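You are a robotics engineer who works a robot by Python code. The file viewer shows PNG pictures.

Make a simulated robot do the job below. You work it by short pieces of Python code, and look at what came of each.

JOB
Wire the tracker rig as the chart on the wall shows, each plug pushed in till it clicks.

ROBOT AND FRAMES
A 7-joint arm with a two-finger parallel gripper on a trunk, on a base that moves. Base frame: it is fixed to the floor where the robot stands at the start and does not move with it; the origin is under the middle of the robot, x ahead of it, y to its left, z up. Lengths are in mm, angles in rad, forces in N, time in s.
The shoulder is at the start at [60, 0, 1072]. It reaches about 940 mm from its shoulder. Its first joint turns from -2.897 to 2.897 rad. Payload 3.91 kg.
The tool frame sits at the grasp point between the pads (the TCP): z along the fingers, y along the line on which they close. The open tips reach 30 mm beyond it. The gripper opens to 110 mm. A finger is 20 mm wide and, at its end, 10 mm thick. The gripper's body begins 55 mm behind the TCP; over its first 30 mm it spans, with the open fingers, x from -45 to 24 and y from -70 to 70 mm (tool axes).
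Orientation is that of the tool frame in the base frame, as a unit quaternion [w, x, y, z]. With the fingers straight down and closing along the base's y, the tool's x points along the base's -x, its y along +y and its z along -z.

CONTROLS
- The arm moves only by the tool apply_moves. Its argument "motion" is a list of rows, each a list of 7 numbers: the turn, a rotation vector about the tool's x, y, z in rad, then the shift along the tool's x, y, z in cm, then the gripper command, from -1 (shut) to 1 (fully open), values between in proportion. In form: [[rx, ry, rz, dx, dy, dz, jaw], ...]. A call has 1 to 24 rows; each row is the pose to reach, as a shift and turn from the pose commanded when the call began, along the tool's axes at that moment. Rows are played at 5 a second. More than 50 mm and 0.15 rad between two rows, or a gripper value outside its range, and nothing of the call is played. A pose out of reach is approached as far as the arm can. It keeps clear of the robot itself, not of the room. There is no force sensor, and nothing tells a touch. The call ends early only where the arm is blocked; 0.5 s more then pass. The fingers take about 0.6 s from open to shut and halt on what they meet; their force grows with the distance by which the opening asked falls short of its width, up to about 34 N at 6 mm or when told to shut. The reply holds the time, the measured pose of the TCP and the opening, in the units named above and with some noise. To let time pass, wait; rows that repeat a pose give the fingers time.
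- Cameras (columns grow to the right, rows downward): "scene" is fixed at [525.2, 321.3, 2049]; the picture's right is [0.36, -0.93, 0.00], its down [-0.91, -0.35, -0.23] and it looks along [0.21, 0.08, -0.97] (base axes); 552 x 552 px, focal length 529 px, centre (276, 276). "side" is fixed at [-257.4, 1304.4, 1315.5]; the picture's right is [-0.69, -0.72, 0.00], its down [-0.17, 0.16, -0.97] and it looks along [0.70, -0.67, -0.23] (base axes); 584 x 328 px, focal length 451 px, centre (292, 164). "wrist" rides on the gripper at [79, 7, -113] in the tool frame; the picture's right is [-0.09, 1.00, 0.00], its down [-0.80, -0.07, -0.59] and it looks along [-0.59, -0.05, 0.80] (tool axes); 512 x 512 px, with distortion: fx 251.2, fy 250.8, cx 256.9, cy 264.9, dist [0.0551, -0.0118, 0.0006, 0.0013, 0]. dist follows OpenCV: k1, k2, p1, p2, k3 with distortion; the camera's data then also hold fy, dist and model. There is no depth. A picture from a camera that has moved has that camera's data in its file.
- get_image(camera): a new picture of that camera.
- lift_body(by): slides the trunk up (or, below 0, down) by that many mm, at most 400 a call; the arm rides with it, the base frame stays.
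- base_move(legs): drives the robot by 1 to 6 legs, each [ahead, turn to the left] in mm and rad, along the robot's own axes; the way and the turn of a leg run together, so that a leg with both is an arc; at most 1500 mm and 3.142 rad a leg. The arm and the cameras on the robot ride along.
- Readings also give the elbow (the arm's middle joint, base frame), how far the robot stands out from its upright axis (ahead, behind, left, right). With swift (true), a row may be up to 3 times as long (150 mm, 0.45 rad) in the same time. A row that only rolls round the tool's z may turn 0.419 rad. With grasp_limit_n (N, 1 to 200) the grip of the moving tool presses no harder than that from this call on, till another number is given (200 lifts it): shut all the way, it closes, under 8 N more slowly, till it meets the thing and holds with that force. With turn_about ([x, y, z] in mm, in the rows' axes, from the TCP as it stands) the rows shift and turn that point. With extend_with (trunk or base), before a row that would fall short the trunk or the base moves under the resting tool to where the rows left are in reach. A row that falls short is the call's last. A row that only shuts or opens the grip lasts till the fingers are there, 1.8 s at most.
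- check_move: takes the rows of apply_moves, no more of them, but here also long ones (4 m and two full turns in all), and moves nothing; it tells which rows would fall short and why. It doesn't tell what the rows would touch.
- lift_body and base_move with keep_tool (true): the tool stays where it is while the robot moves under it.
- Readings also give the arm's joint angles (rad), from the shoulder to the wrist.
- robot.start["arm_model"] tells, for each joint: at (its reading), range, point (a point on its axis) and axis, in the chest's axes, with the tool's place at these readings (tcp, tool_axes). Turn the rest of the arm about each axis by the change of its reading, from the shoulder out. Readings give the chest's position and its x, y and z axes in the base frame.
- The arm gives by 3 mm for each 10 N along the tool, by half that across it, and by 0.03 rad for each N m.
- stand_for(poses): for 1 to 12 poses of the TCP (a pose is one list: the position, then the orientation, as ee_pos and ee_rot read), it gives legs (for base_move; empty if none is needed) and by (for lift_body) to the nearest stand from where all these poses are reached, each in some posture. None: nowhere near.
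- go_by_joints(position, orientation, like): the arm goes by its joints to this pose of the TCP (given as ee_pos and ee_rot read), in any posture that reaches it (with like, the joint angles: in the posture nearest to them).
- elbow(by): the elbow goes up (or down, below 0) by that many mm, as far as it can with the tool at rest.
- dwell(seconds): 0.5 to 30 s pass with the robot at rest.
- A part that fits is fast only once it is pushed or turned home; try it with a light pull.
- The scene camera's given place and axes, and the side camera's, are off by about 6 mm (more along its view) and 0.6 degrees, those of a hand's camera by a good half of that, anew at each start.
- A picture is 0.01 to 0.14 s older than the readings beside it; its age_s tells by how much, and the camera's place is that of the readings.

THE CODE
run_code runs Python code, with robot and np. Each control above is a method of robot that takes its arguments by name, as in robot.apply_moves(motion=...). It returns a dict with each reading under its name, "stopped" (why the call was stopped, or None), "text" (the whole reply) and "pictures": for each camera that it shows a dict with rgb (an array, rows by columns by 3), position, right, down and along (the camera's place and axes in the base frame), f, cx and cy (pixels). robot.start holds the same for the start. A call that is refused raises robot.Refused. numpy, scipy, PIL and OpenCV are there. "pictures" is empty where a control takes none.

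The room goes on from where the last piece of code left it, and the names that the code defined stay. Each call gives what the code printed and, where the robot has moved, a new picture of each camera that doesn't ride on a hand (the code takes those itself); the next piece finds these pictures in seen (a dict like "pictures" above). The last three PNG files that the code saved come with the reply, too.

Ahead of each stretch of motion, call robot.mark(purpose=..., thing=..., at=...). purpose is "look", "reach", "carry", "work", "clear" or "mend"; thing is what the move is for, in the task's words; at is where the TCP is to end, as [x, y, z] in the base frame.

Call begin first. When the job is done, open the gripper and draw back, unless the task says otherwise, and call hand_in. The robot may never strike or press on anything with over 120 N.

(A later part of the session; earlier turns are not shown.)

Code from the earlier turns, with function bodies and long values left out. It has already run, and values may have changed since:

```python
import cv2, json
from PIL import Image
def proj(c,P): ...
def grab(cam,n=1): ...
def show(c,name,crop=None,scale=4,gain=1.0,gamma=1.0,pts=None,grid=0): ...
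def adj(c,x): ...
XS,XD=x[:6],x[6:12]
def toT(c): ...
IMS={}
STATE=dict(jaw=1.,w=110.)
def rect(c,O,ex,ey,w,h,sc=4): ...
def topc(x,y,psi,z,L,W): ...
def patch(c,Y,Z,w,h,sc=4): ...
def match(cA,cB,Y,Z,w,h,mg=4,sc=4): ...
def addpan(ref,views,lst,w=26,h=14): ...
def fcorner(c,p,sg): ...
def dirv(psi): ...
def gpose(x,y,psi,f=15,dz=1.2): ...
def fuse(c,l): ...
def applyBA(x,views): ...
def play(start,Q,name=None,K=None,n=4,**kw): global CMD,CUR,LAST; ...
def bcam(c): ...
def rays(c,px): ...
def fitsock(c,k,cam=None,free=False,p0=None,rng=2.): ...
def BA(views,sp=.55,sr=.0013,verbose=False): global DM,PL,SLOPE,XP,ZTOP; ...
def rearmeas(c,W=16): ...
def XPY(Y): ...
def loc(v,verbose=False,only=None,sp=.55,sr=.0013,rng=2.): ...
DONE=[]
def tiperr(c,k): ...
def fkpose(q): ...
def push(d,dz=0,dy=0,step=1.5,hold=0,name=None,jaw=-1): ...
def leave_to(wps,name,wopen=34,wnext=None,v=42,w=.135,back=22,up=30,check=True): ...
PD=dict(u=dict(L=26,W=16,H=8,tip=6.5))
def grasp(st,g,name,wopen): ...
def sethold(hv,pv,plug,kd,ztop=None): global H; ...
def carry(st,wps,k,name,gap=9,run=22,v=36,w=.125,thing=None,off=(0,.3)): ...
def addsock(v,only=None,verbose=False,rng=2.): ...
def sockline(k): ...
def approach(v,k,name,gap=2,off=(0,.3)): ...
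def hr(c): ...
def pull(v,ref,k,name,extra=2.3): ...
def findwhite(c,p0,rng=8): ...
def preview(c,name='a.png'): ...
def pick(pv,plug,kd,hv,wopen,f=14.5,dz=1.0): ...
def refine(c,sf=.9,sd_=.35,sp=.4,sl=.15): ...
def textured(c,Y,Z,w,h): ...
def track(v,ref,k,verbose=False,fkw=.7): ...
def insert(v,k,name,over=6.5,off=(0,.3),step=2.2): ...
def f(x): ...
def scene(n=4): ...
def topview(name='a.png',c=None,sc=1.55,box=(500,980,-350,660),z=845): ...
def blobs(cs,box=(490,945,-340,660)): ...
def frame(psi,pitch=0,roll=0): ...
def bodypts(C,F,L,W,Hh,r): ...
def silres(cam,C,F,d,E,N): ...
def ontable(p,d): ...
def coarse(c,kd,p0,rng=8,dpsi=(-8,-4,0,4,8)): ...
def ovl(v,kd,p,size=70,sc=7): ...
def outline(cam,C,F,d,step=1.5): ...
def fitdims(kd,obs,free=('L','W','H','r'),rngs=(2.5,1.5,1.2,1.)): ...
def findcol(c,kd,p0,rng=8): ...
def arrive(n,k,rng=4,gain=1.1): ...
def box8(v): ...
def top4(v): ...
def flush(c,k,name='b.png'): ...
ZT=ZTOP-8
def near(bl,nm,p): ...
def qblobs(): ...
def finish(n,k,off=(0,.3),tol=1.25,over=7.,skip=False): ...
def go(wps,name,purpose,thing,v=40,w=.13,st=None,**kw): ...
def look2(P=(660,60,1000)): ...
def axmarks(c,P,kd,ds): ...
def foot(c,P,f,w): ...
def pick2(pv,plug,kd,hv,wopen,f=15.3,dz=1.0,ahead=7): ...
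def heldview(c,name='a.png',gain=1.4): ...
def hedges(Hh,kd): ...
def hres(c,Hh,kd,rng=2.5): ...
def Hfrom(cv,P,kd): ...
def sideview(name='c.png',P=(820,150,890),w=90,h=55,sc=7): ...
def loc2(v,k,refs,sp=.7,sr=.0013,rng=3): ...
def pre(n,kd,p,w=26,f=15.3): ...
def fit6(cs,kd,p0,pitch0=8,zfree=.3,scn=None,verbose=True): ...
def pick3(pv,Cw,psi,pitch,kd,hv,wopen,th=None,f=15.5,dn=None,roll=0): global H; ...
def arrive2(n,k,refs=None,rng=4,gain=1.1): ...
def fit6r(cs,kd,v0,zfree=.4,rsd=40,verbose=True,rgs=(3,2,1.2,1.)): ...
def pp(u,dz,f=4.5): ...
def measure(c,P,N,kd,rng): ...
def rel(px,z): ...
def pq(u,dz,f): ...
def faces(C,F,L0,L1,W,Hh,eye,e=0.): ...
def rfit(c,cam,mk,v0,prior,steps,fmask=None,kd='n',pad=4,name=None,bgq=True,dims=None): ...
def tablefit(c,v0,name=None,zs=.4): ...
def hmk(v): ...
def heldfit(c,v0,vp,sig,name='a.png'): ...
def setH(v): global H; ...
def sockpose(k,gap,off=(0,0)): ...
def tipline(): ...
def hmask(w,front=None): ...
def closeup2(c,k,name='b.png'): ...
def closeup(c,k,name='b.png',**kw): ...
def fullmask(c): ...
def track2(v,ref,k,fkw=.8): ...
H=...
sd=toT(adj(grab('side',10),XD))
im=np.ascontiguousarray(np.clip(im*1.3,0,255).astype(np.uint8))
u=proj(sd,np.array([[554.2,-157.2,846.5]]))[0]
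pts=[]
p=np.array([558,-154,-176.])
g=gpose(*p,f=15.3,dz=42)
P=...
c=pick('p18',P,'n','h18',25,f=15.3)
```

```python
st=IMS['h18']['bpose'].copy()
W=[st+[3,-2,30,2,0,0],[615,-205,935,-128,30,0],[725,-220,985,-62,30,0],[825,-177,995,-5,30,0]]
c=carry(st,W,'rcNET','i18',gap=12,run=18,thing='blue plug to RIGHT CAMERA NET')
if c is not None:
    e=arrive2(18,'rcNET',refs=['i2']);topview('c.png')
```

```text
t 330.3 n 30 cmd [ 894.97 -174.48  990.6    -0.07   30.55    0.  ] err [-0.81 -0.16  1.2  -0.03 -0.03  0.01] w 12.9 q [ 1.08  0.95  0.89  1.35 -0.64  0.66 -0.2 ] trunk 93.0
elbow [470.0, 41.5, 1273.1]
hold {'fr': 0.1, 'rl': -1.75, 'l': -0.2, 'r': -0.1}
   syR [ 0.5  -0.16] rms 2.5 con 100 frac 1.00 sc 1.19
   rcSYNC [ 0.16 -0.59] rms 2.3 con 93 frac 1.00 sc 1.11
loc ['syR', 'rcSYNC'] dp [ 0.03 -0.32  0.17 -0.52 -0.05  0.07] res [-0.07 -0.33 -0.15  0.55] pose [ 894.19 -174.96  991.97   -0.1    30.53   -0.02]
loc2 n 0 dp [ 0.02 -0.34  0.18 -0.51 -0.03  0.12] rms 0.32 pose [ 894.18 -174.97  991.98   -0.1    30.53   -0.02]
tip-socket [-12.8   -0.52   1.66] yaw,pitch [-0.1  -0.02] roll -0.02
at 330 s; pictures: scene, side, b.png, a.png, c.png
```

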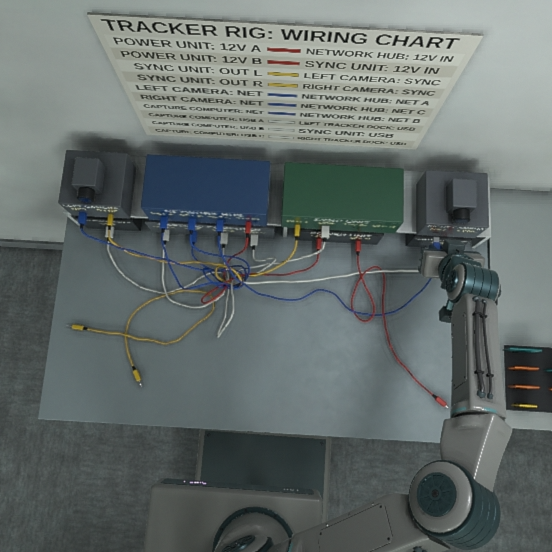

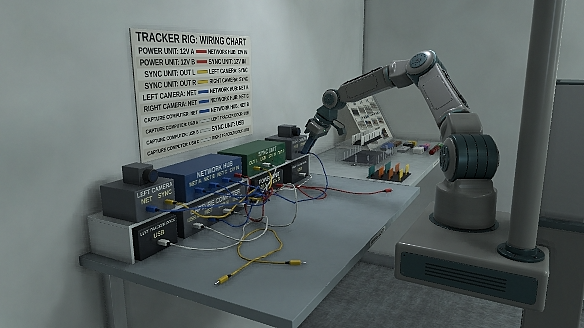

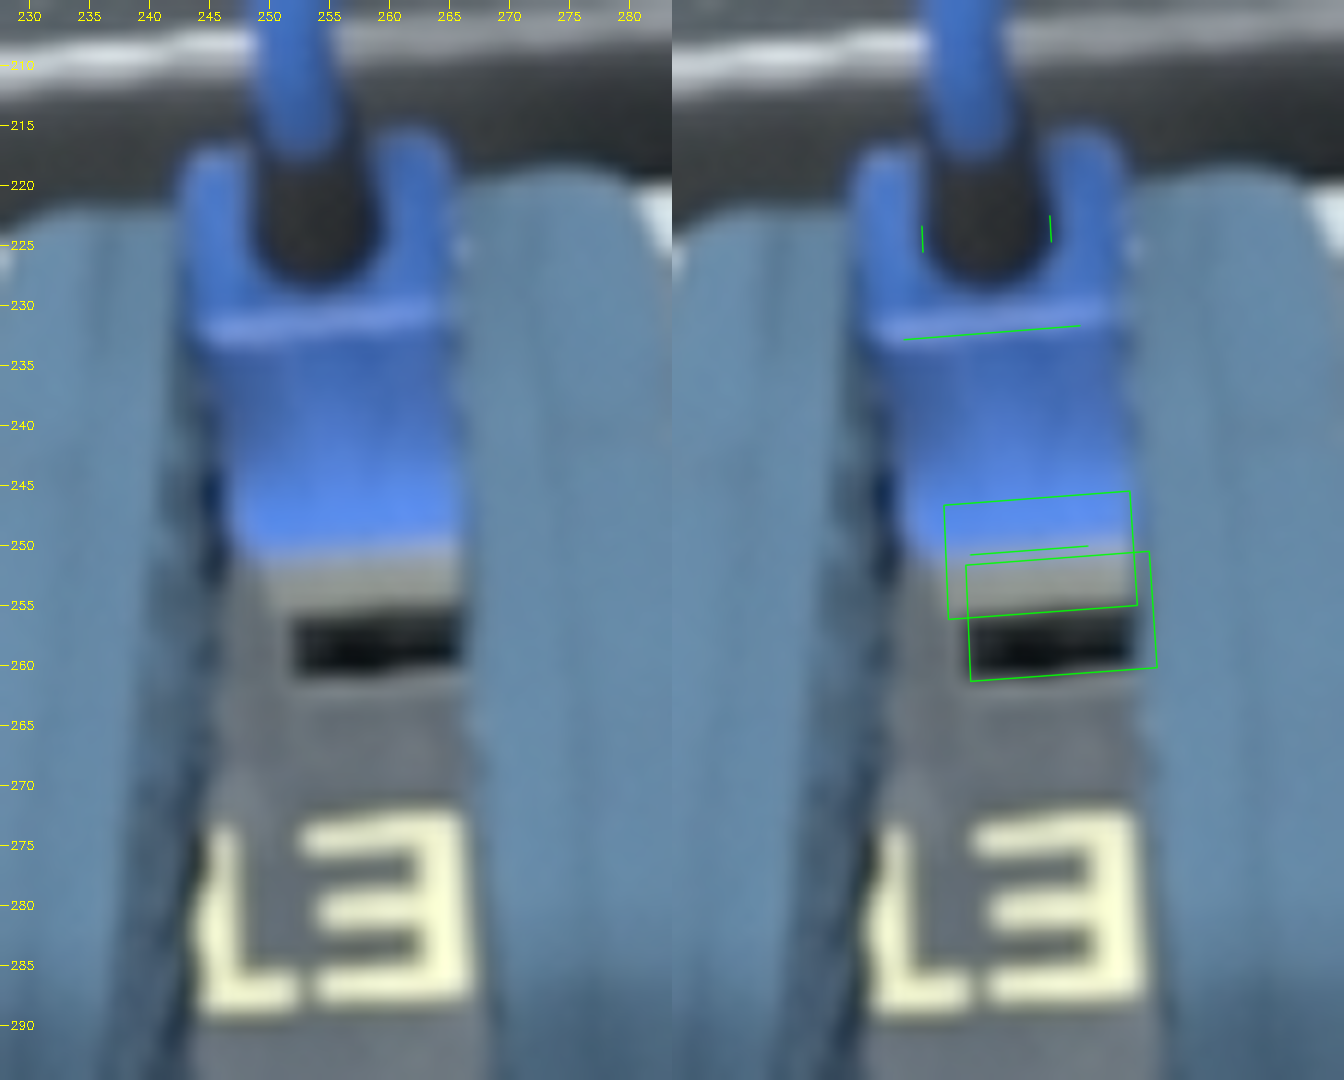

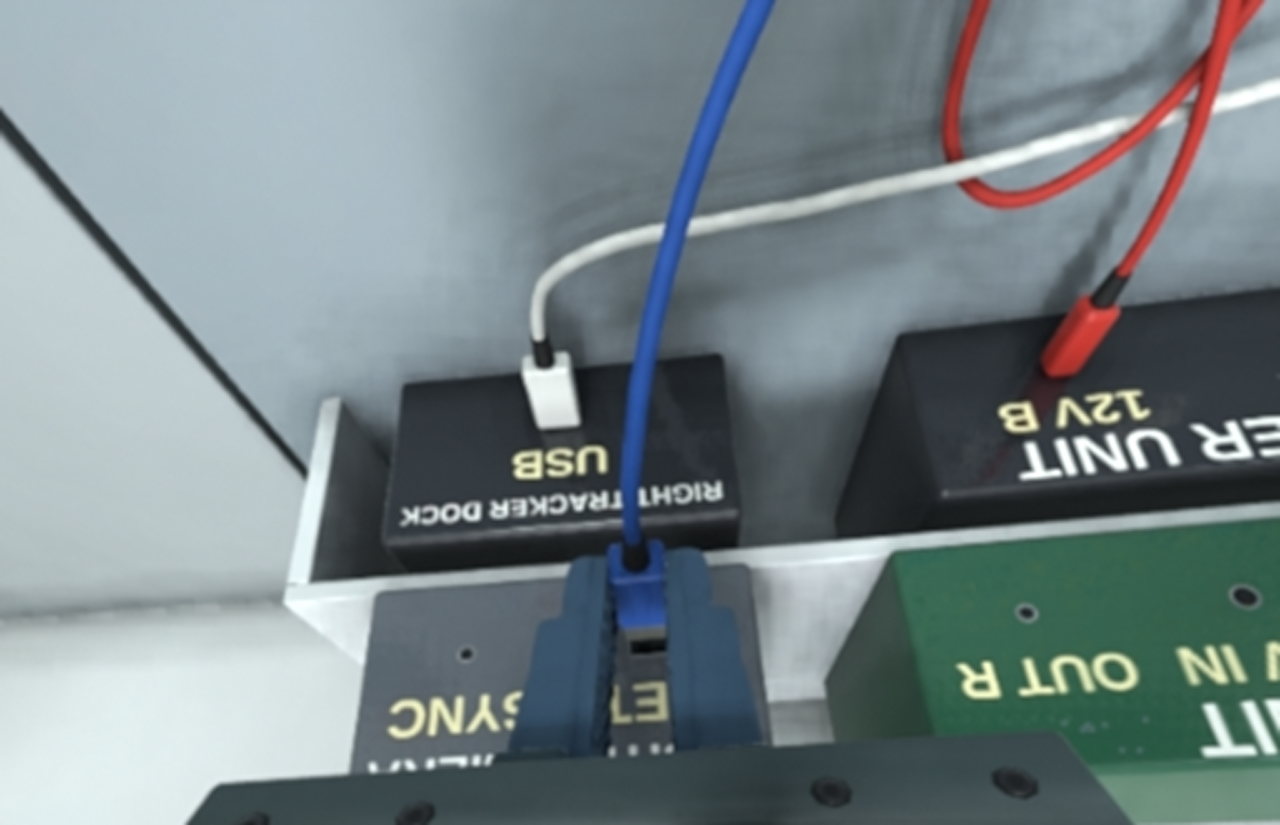

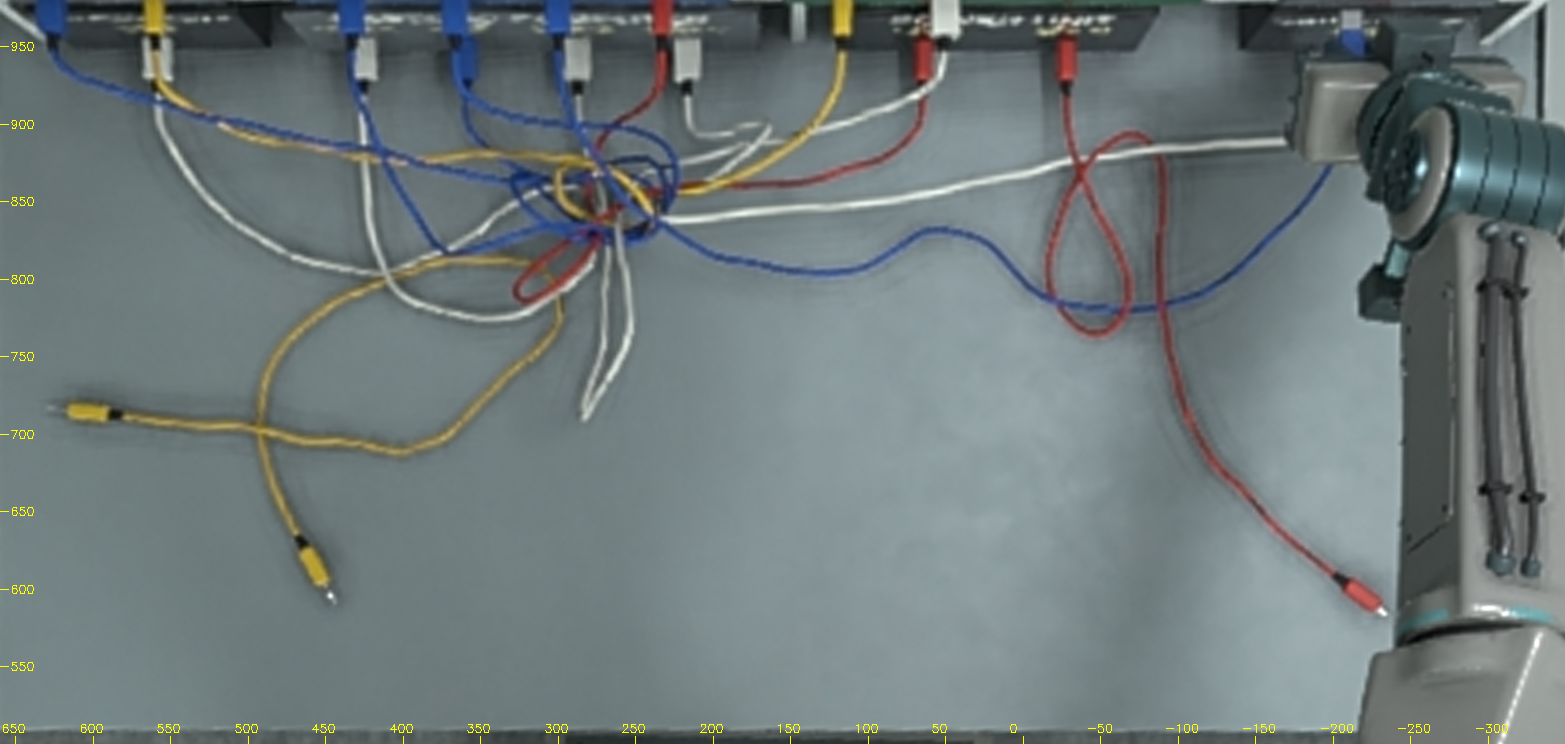

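```python
ok=finish(18,'rcNET',off=(0.1,0.25));print(ok,DONE)
Image.fromarray(np.vstack([flush(IMS['i18'],'pwB',None)[:300,:600],flush(IMS['i18'],'rdUSB',None)[:300,:600]])).save('c.png')
```

```text
t 331.1 n 3 cmd [ 903.97 -174.38  990.55   -0.07   30.55    0.  ] err [ 0.29 -0.32 -0.57  0.05  0.01  0.01] w 12.9 q [ 1.05  0.97  0.89  1.31 -0.64  0.68 -0.21] trunk 93.0
track n 9 centre 1 dp [0.14 0.21 0.04] maxres 3.3 pose [ 904.4  -174.49  990.02   -0.03   30.55    0.01]
tip-socket [-2.57  0.02 -0.28] yaw,pitch [-0.03 -0.01] roll 0.01
t 333.5 n 11 cmd [ 925.47 -174.38  990.55   -0.07   30.55    0.  ] err [-7.24  0.34  1.05  0.14 -0.81  0.29] w 12.9 q [ 1.01  1.    0.88  1.23 -0.64  0.73 -0.22] trunk 93.0
track n 6 centre 0 dp [-0.36 -0.92  0.19] maxres 0.4 pose [ 917.87 -174.96  991.79    0.1    29.71    0.31]
tip-socket [10.51 -0.23  0.89] yaw,pitch [ 0.1  -0.85] roll 0.31
hold {'fr': 0.1, 'rl': -1.75, 'l': -0.3, 'r': -0.0}
depth measure 12.40 of 11.5
t 334.6 n 4 cmd [ 915.07 -174.38  990.55   -0.07   30.55    0.  ] err [ 2.28 -0.19  0.62  0.16  0.43  0.08] w 12.9 q [ 1.03  0.99  0.88  1.26 -0.64  0.69 -0.21] trunk 93.0
track n 7 centre 1 dp [-0.17 -0.2  -0.18] maxres 0.7 pose [ 917.17 -174.78  991.      0.02   31.      0.08]
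tip-socket [10.41 -0.2   1.01] yaw,pitch [0.01 0.45] roll 0.08
hold {'fr': 0.1, 'rl': -1.75, 'l': -0.3, 'r': 0.0}
HOLDS
True ['ccB', 'rdUSB', 'ccC', 'pwA', 'syUSB', 'hub12', 'ldUSB', 'ccA', 'syL', 'ccNET', 'hubB', 'lcSYNC', 'hubA', 'lcNET', 'hubC', 'pwB', 'rcNET']
at 335 s; pictures: scene, side, b.png, c.png
```

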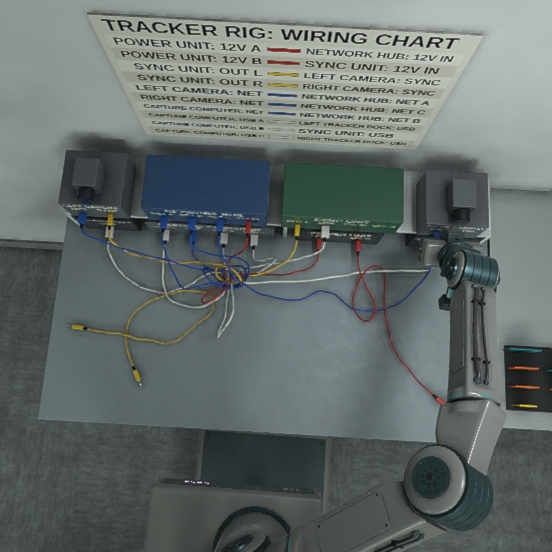

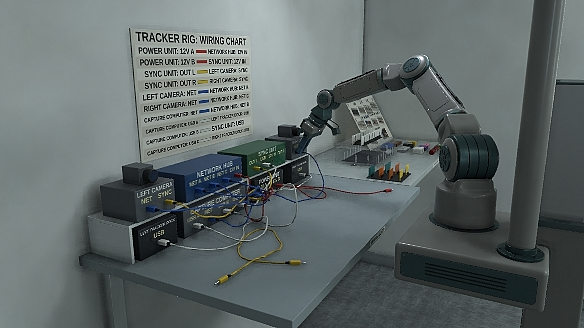

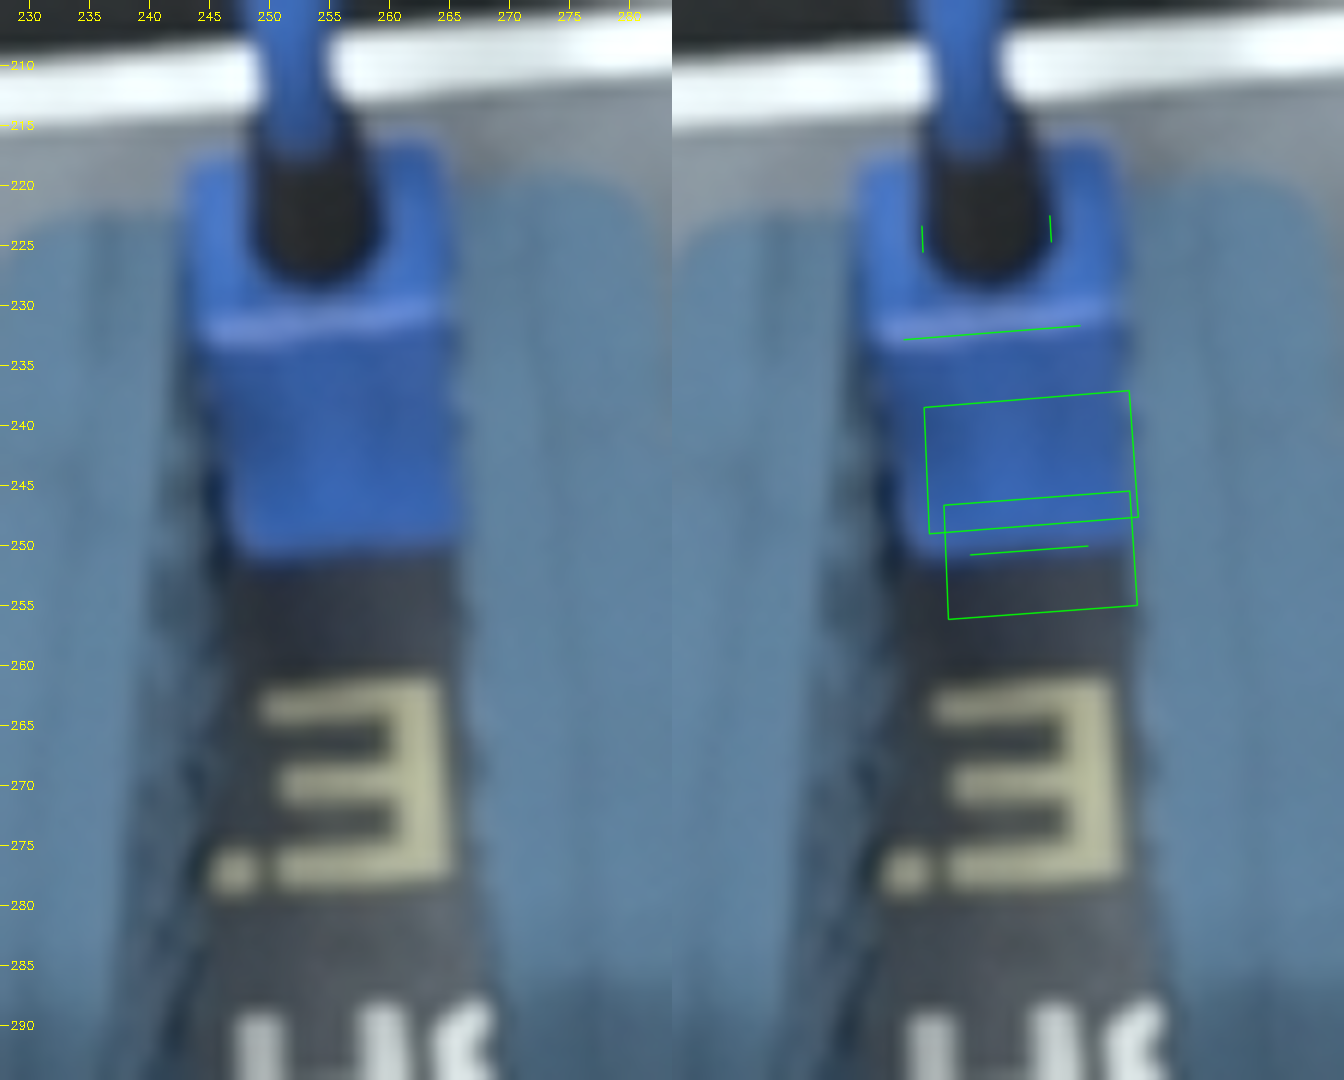

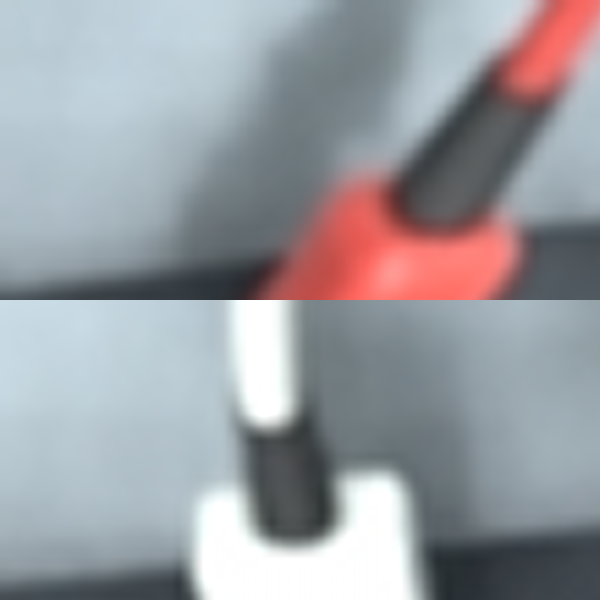

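```python
bl=blobs(scene());p=near(bl,'red',np.array([596,-221,-126]));print(p)
if np.linalg.norm(p[:2]-[596,-221])>6 or abs(p[2]+126)>10: p=np.array([596,-221,-126.])
g=gpose(*p,f=15.3,dz=40)
STATE.update(next='red plug',sock=None)
c=leave_to([[800,-190,1055,-25,30],[665,-205,1000,-100,30],g+[5,4,32,3,0,0],g],'p19',wopen=26,wnext=22,v=47,w=.14)
if c is not None:
    P=pre(19,'p',p,22);print(P,LAST['elbow'])
    topview('c.png')
```

```text
red [936.8  64.4] axis 177 area 187
red [936.8 -27.8] axis 178 area 204
red [714.2 602.6] axis 85 area 195
red [615. 457.] axis 29 area 212
red [ 597.6 -216.6] axis 59 area 223
yel [714.2 602.7] axis 85 area 236
yel [615. 457.] axis 29 area 249
blue [935.7 360.9] axis 172 area 278
[ 597.56 -216.58 -121.48]
t 339.3 n 19 cmd [ 605.55 -203.53  911.8  -121.48   30.      0.  ] err [-0.1   0.41 -0.55 -0.17 -0.19  0.01] w 22.5 q [ 0.56  0.61 -0.1   1.96 -0.79  0.68  2.12] trunk 93.0
loc [] dp [0. 0. 0. 0. 0. 0.] res [] pose [ 605.46 -203.12  911.25 -121.65   29.81    0.01]
p plug [ 596.59 -217.32 -129.24] rms 0.26 n 49
[ 596.59 -217.32 -129.24] [459.4, 181.1, 1360.4]
at 339 s; pictures: scene, side, a.png, b.png, c.png
```

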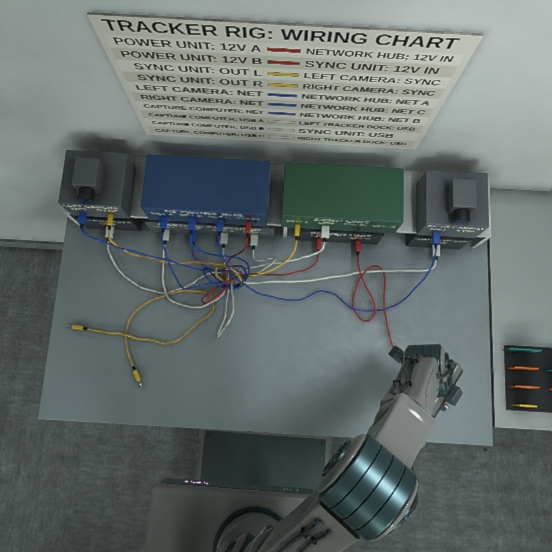

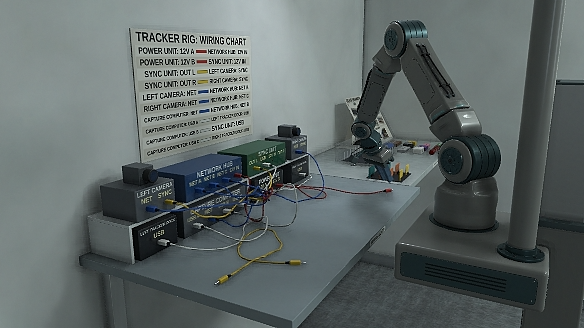

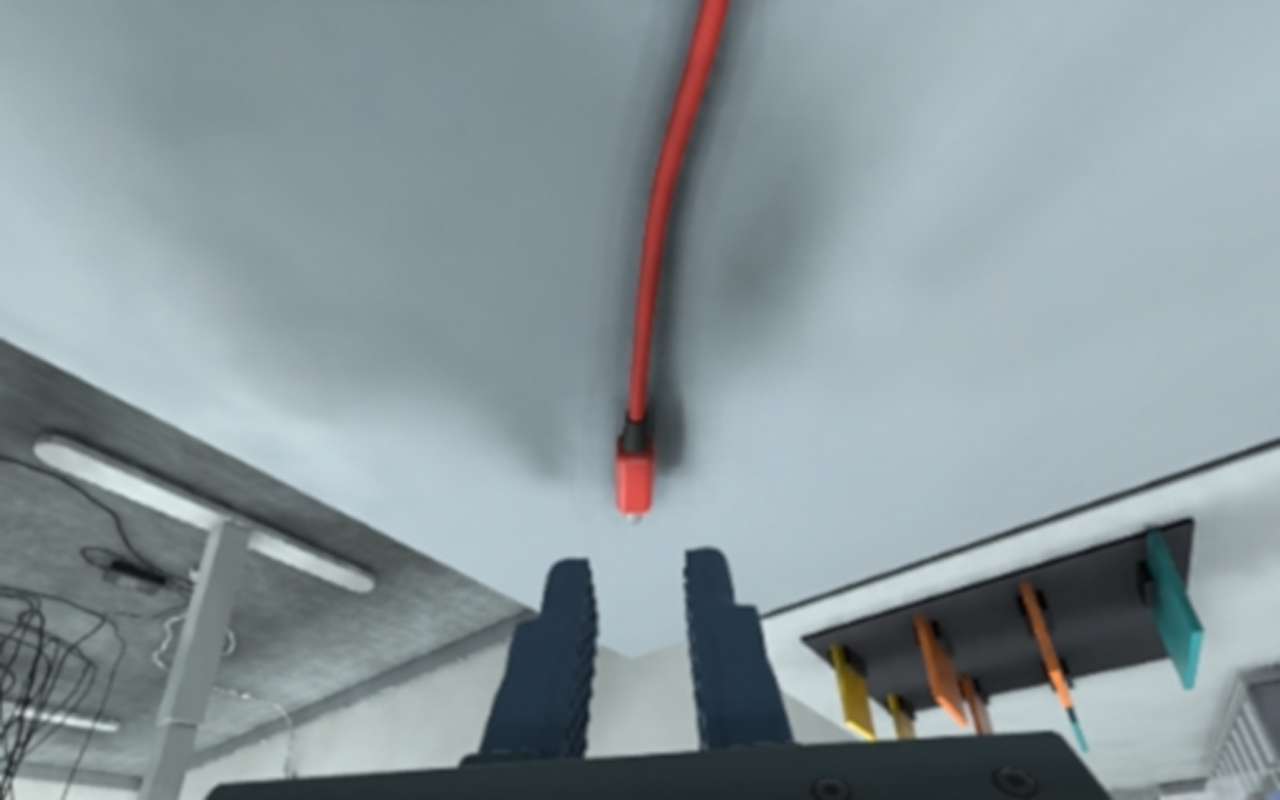

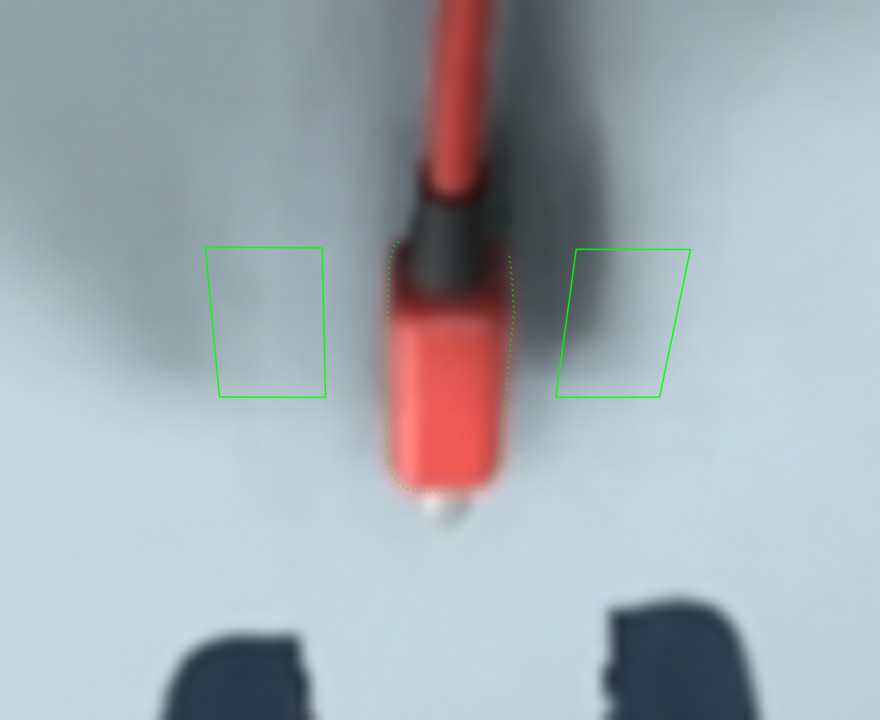

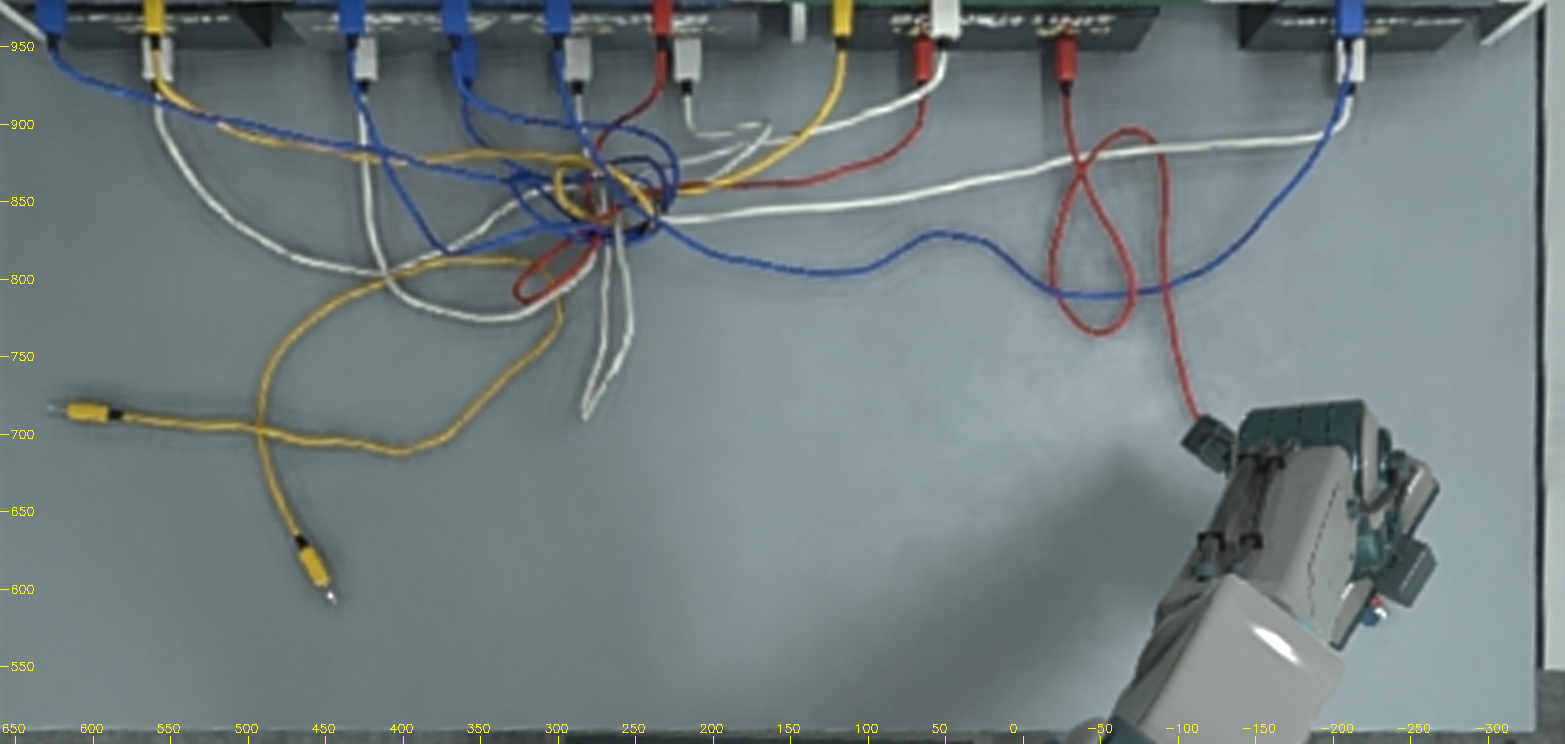

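```python
c=pick('p19',P,'p','h19',22,f=15.3)
refine(c,sd_=.5,sp=.5);heldview(c,'a.png');print(H, sockpose('sy12',12))
Image.fromarray(np.vstack([cv2.resize(flush(IMS['i18'],k,None),(900,450)) for k in('pwB','rdUSB')])).save('c.png')
```

```text
t 341.3 n 7 cmd [ 606.27 -205.47  872.8  -129.24   30.      0.  ] err [ 0.16 -0.93  0.04  0.09 -0.06 -0.14] w 10.0 q [ 0.57  0.72 -0.1   1.9  -0.76  0.69  2.23] trunk 93.0
pose [ 606.61 -206.21  873.13 -129.15   29.87   -0.08] fwd 14.94 down 26.83
res-ref {'fr': 0.5, 'rl': 0.4, 'l': -0.1, 'r': -2.2}
refine fwd,up,pitch,lat [0.31 0.17 0.08 0.08]
hold {'fr': 0.1, 'rl': -0.1, 'l': -0.2, 'r': -2.0}
{'C': array([ 0.06,  0.08, 30.71]), 'ax': array([-0.87,  0.  ,  0.5 ]), 'tip': 20.85, 'kd': 'p'} [899.45   0.2  990.89  -0.07  29.79   0.  ]
at 341 s; pictures: scene, side, a.png, c.png
```

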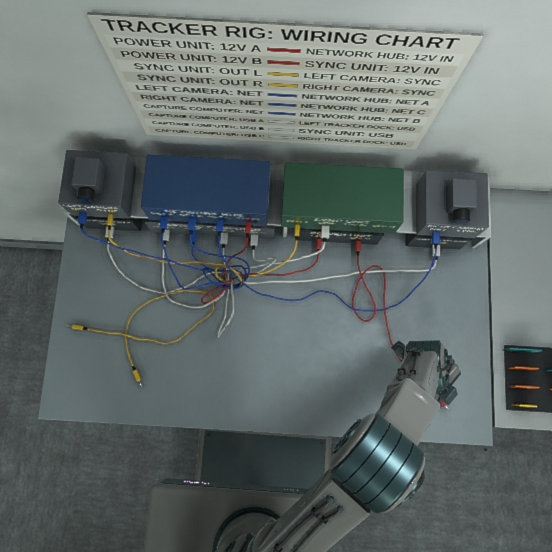

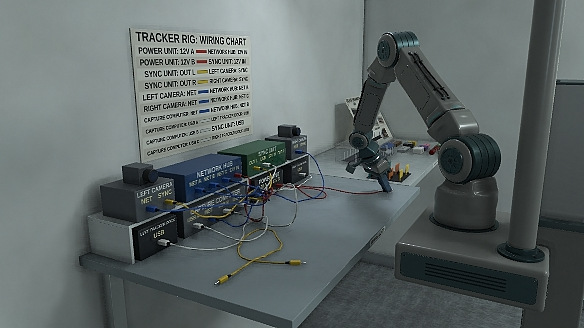

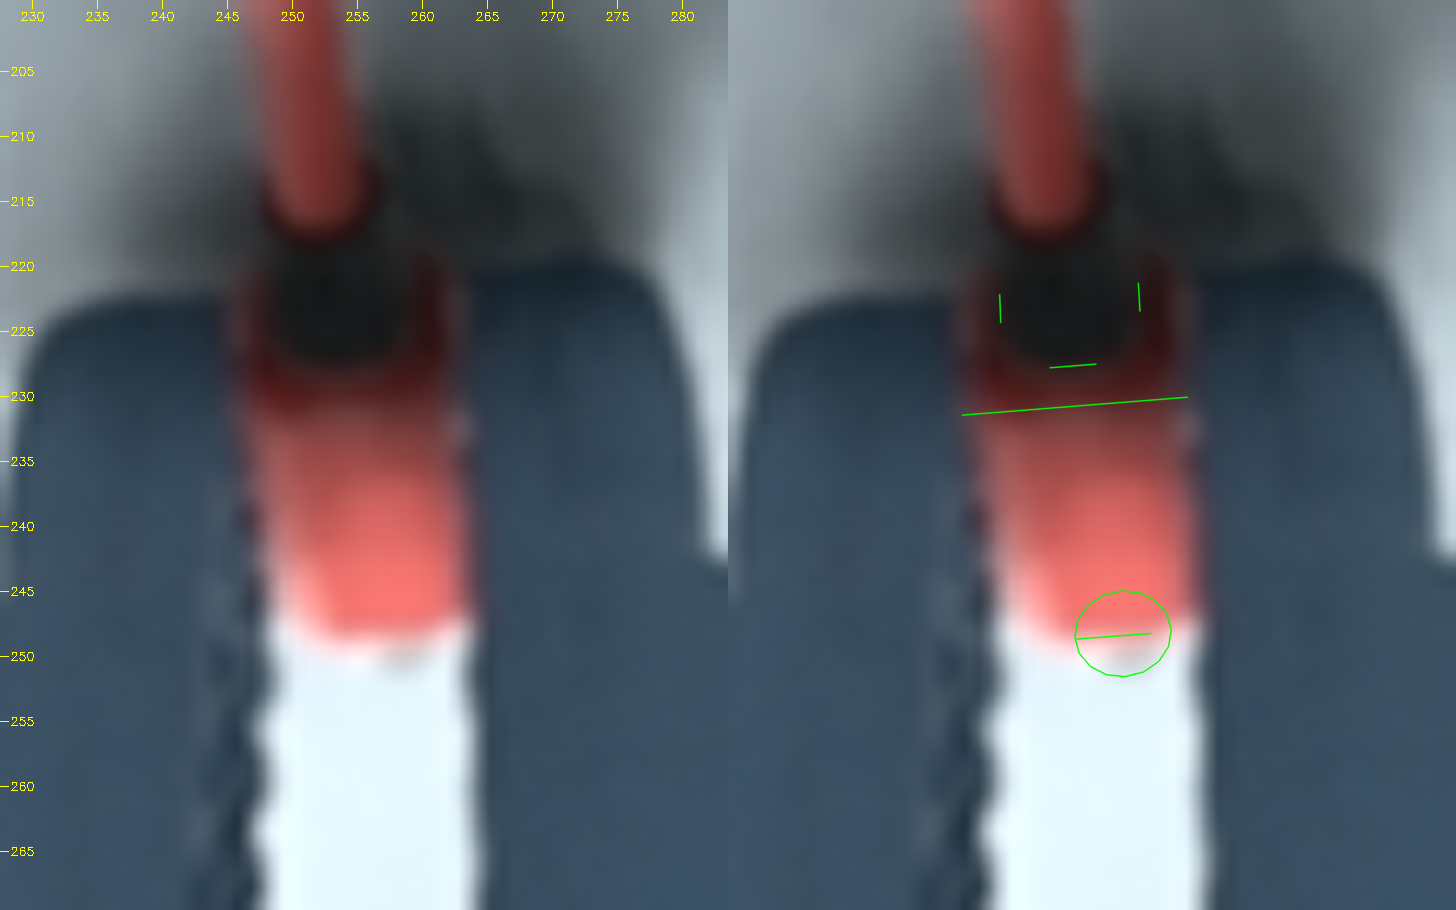

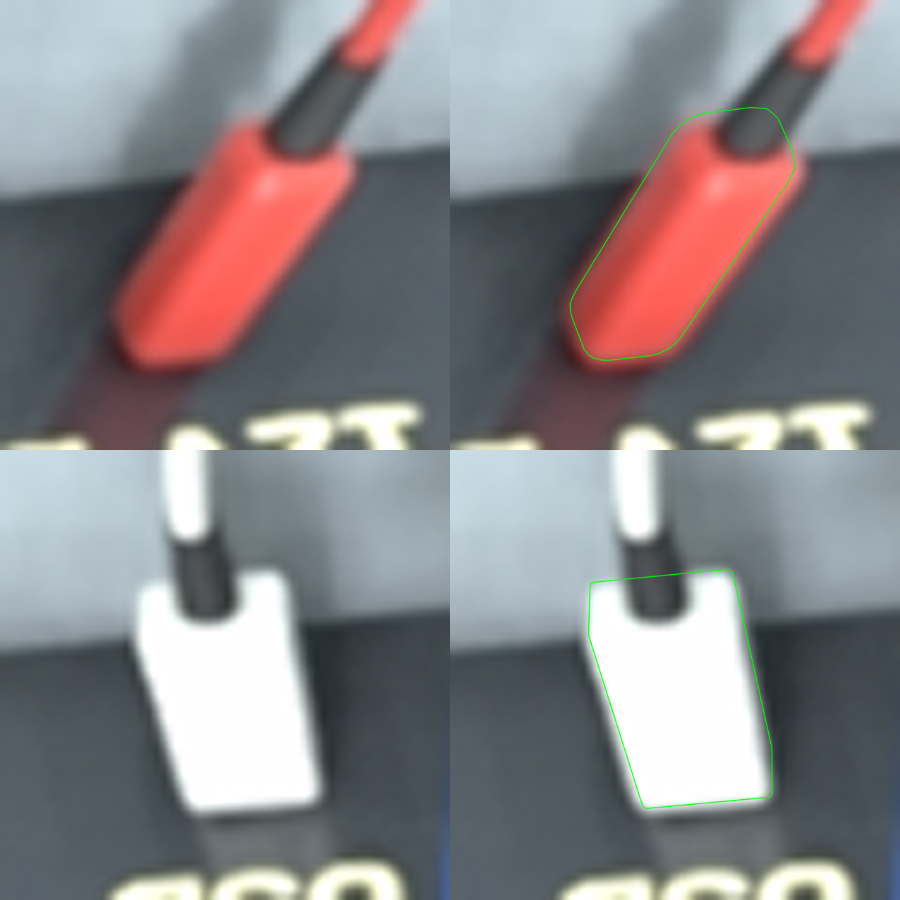

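```python
st=IMS['h19']['bpose'].copy()
W=[st+[3,2,30,2,0,0],[660,-180,950,-95,30,0],[745,-70,1000,-38,30,0],[830,-2,998,-3,30,0]]
c=carry(st,W,'sy12','i19',gap=12,run=18,thing='red plug to SYNC UNIT 12V IN')
if c is not None:
    e=arrive2(19,'sy12',refs=['i5','i9','i18']);topview('c.png')
```

```text
t 346.6 n 24 cmd [899.45   0.2  991.19  -0.07  29.79   0.  ] err [-0.99  0.14 -1.16  0.04  0.2  -0.16] w 10.0 q [ 0.87  0.76  0.83  1.68 -0.82  0.49  0.3 ] trunk 93.0
elbow [474.0, 122.6, 1332.8]
refine fwd,up,pitch,lat [0.52 0.19 0.21 0.02]
hold {'fr': 0.2, 'rl': -0.6, 'l': -0.2, 'r': 0.0}
   syR [-0.41 -0.64] rms 3.0 con 93 frac 1.00 sc 1.14
loc ['syR'] dp [ 0.21  0.17  0.32 -0.07 -0.1   0.11] res [0.15 0.26] pose [898.67   0.51 990.35  -0.03  29.99  -0.17]
i5 6 median shift [-0.32 -0.44] []
i9 4 median shift [-0.31 -0.45] []
i18 3 median shift [-0.16 -0.52] []
loc2 n 13 dp [-0.12  0.3   0.53  0.37 -0.09 -0.1 ] rms 0.23 pose [898.33   0.63 990.55  -0.04  29.99  -0.14]
tip-socket [-12.51   0.41   0.07] yaw,pitch [-0.04  0.41] roll -0.14
at 347 s; pictures: scene, side, b.png, a.png, c.png
```

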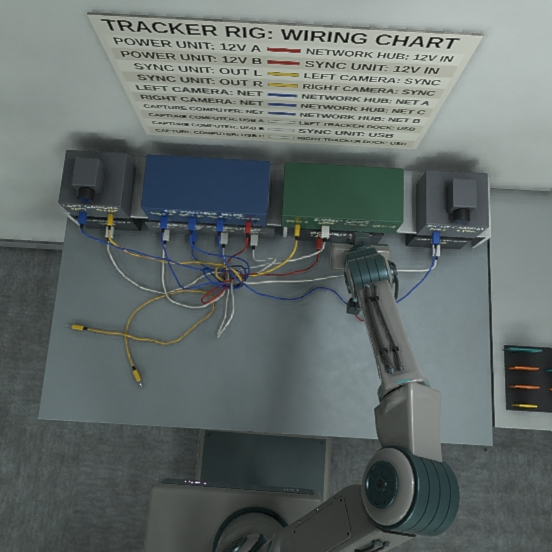

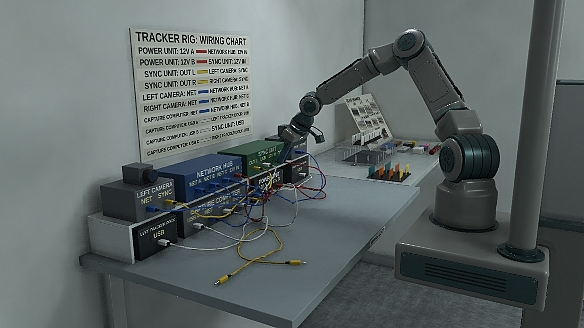

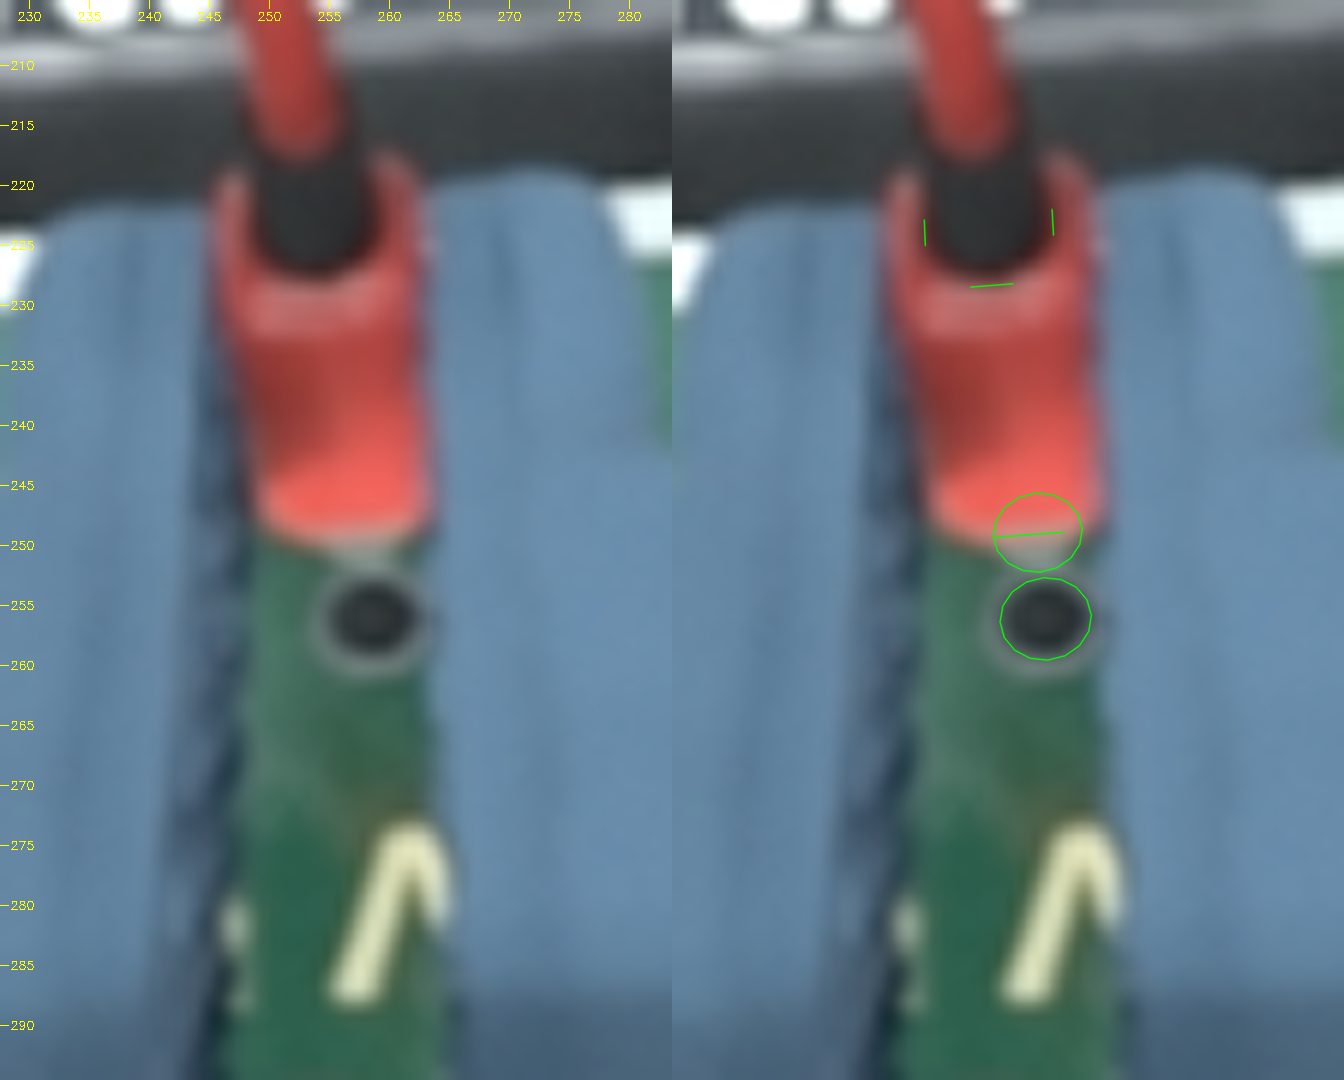

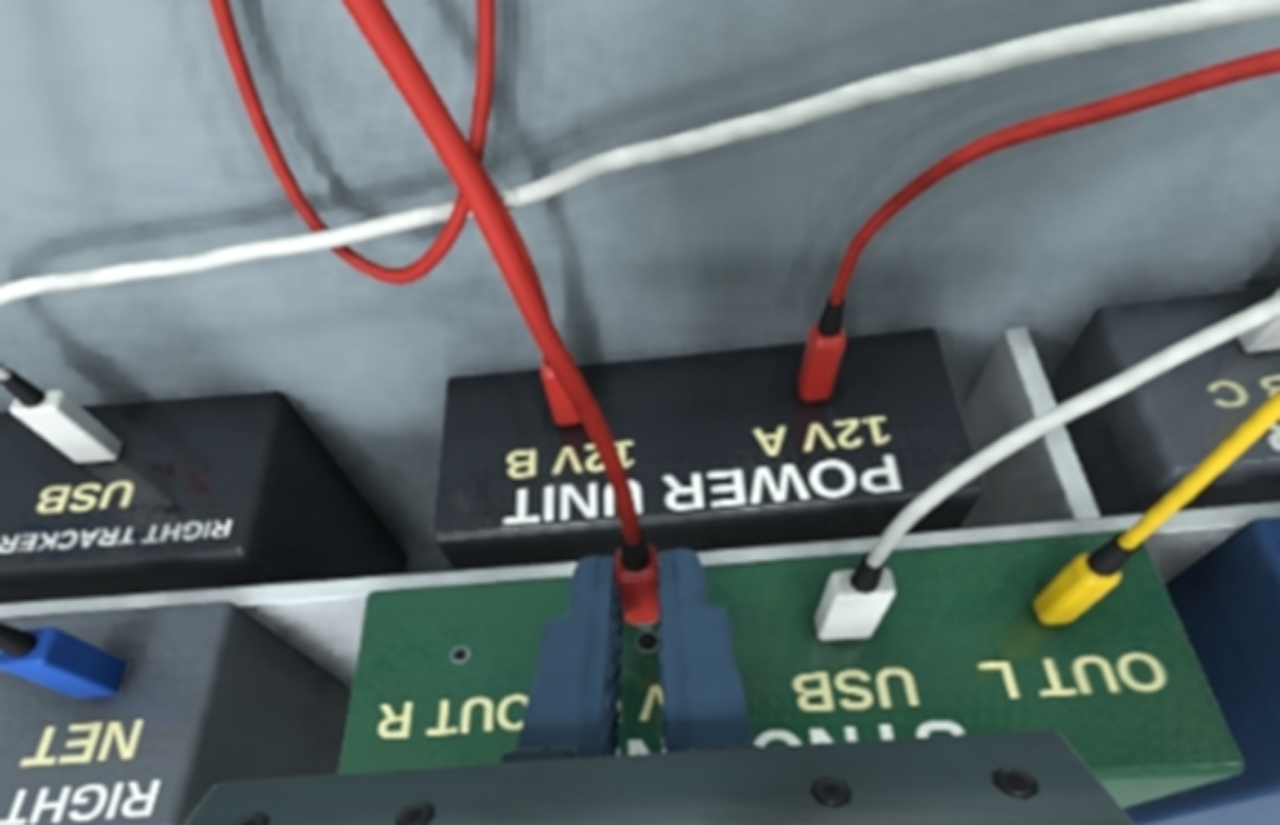

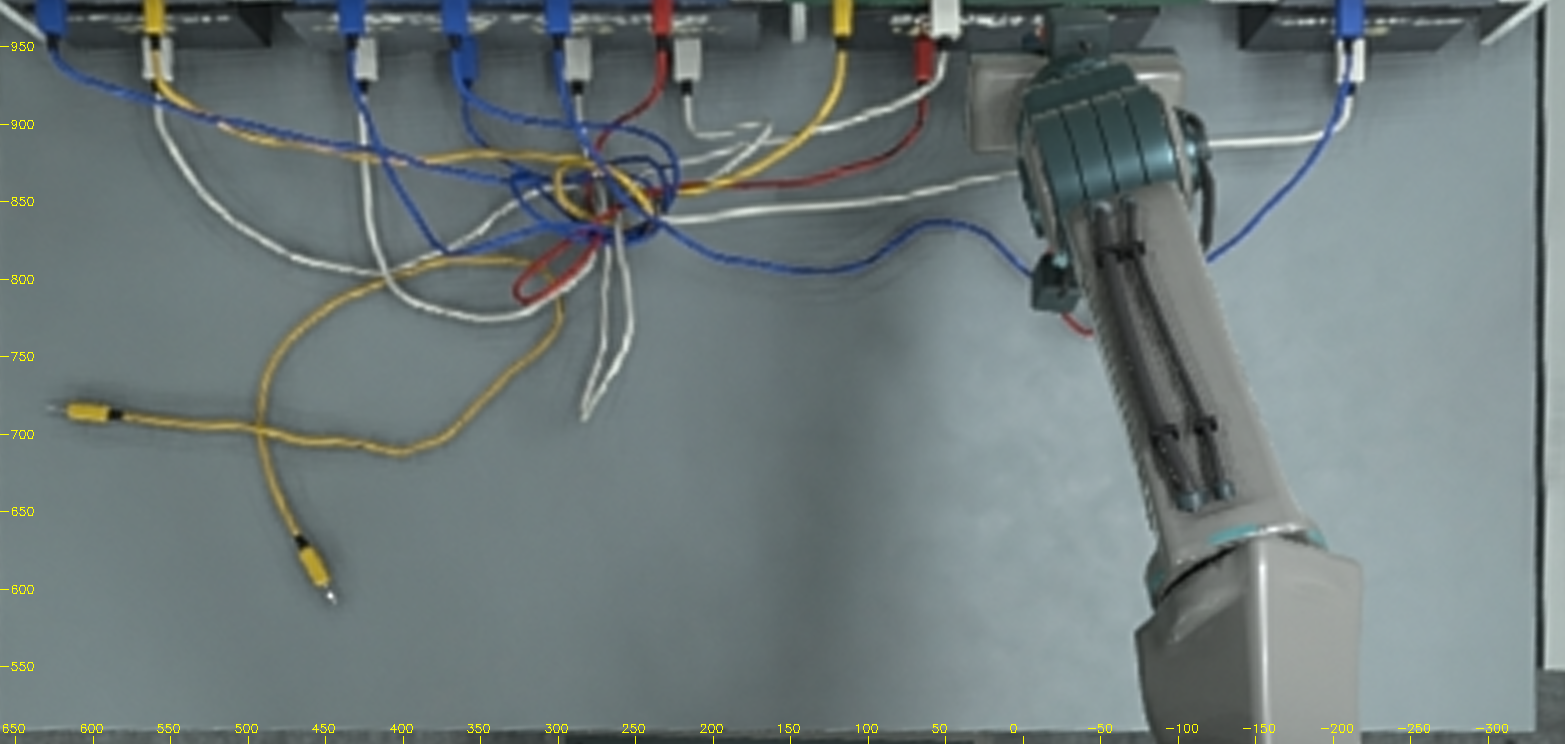

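```python
ok=finish(19,'sy12',off=(0.1,0.25));print(ok,DONE)
Image.fromarray(np.vstack([np.hstack([cv2.resize(flush(IMS['i19'],k,None),(760,380)) for k in ks]) for ks in(('rcNET','syUSB'),('syL','pwA'))])).save('c.png')
```

```text
t 347.6 n 3 cmd [908.03   0.28 991.    -0.07  29.58   0.  ] err [-0.52  0.07 -1.57 -0.   -0.18 -0.16] w 10.0 q [ 0.85  0.78  0.83  1.63 -0.82  0.52  0.29] trunk 93.0
track n 10 centre 0 dp [ 1.41 -0.3   0.49] maxres 0.8 pose [908.92   0.05 989.93  -0.08  29.41  -0.15]
tip-socket [-2.18 -0.21 -0.93] yaw,pitch [-0.08 -0.17] roll -0.15
t 349.5 n 9 cmd [926.03   0.28 991.    -0.07  29.58   0.  ] err [-7.85  0.36  0.56  0.   -1.06 -0.18] w 10.0 q [ 0.82  0.81  0.82  1.57 -0.81  0.57  0.27] trunk 93.0
track n 10 centre 0 dp [ 1.04 -0.14  0.42] maxres 0.9 pose [919.22   0.49 991.99  -0.04  28.47  -0.22]
tip-socket [7.66 0.23 0.53] yaw,pitch [-0.05 -1.11] roll -0.22
hold {'fr': 0.1, 'rl': -0.6, 'l': -0.1, 'r': 0.1}
depth measure 8.79 of 8.0
t 350.6 n 4 cmd [916.42   0.28 991.    -0.07  29.58   0.  ] err [ 1.72 -0.01  0.38 -0.18 -0.02 -0.22] w 10.0 q [ 0.83  0.79  0.81  1.6  -0.81  0.54  0.29] trunk 93.0
track n 10 centre 0 dp [0.48 0.38 0.  ] maxres 0.9 pose [918.62   0.64 991.38  -0.24  29.56  -0.3 ]
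tip-socket [7.58 0.22 0.62] yaw,pitch [-0.24 -0.01] roll -0.30
hold {'fr': 0.1, 'rl': -0.6, 'l': -0.1, 'r': 0.1}
HOLDS
True ['ccB', 'rdUSB', 'ccC', 'pwA', 'syUSB', 'hub12', 'ldUSB', 'ccA', 'syL', 'ccNET', 'hubB', 'lcSYNC', 'hubA', 'lcNET', 'hubC', 'pwB', 'rcNET', 'sy12']
at 351 s; pictures: scene, side, b.png, c.png
```

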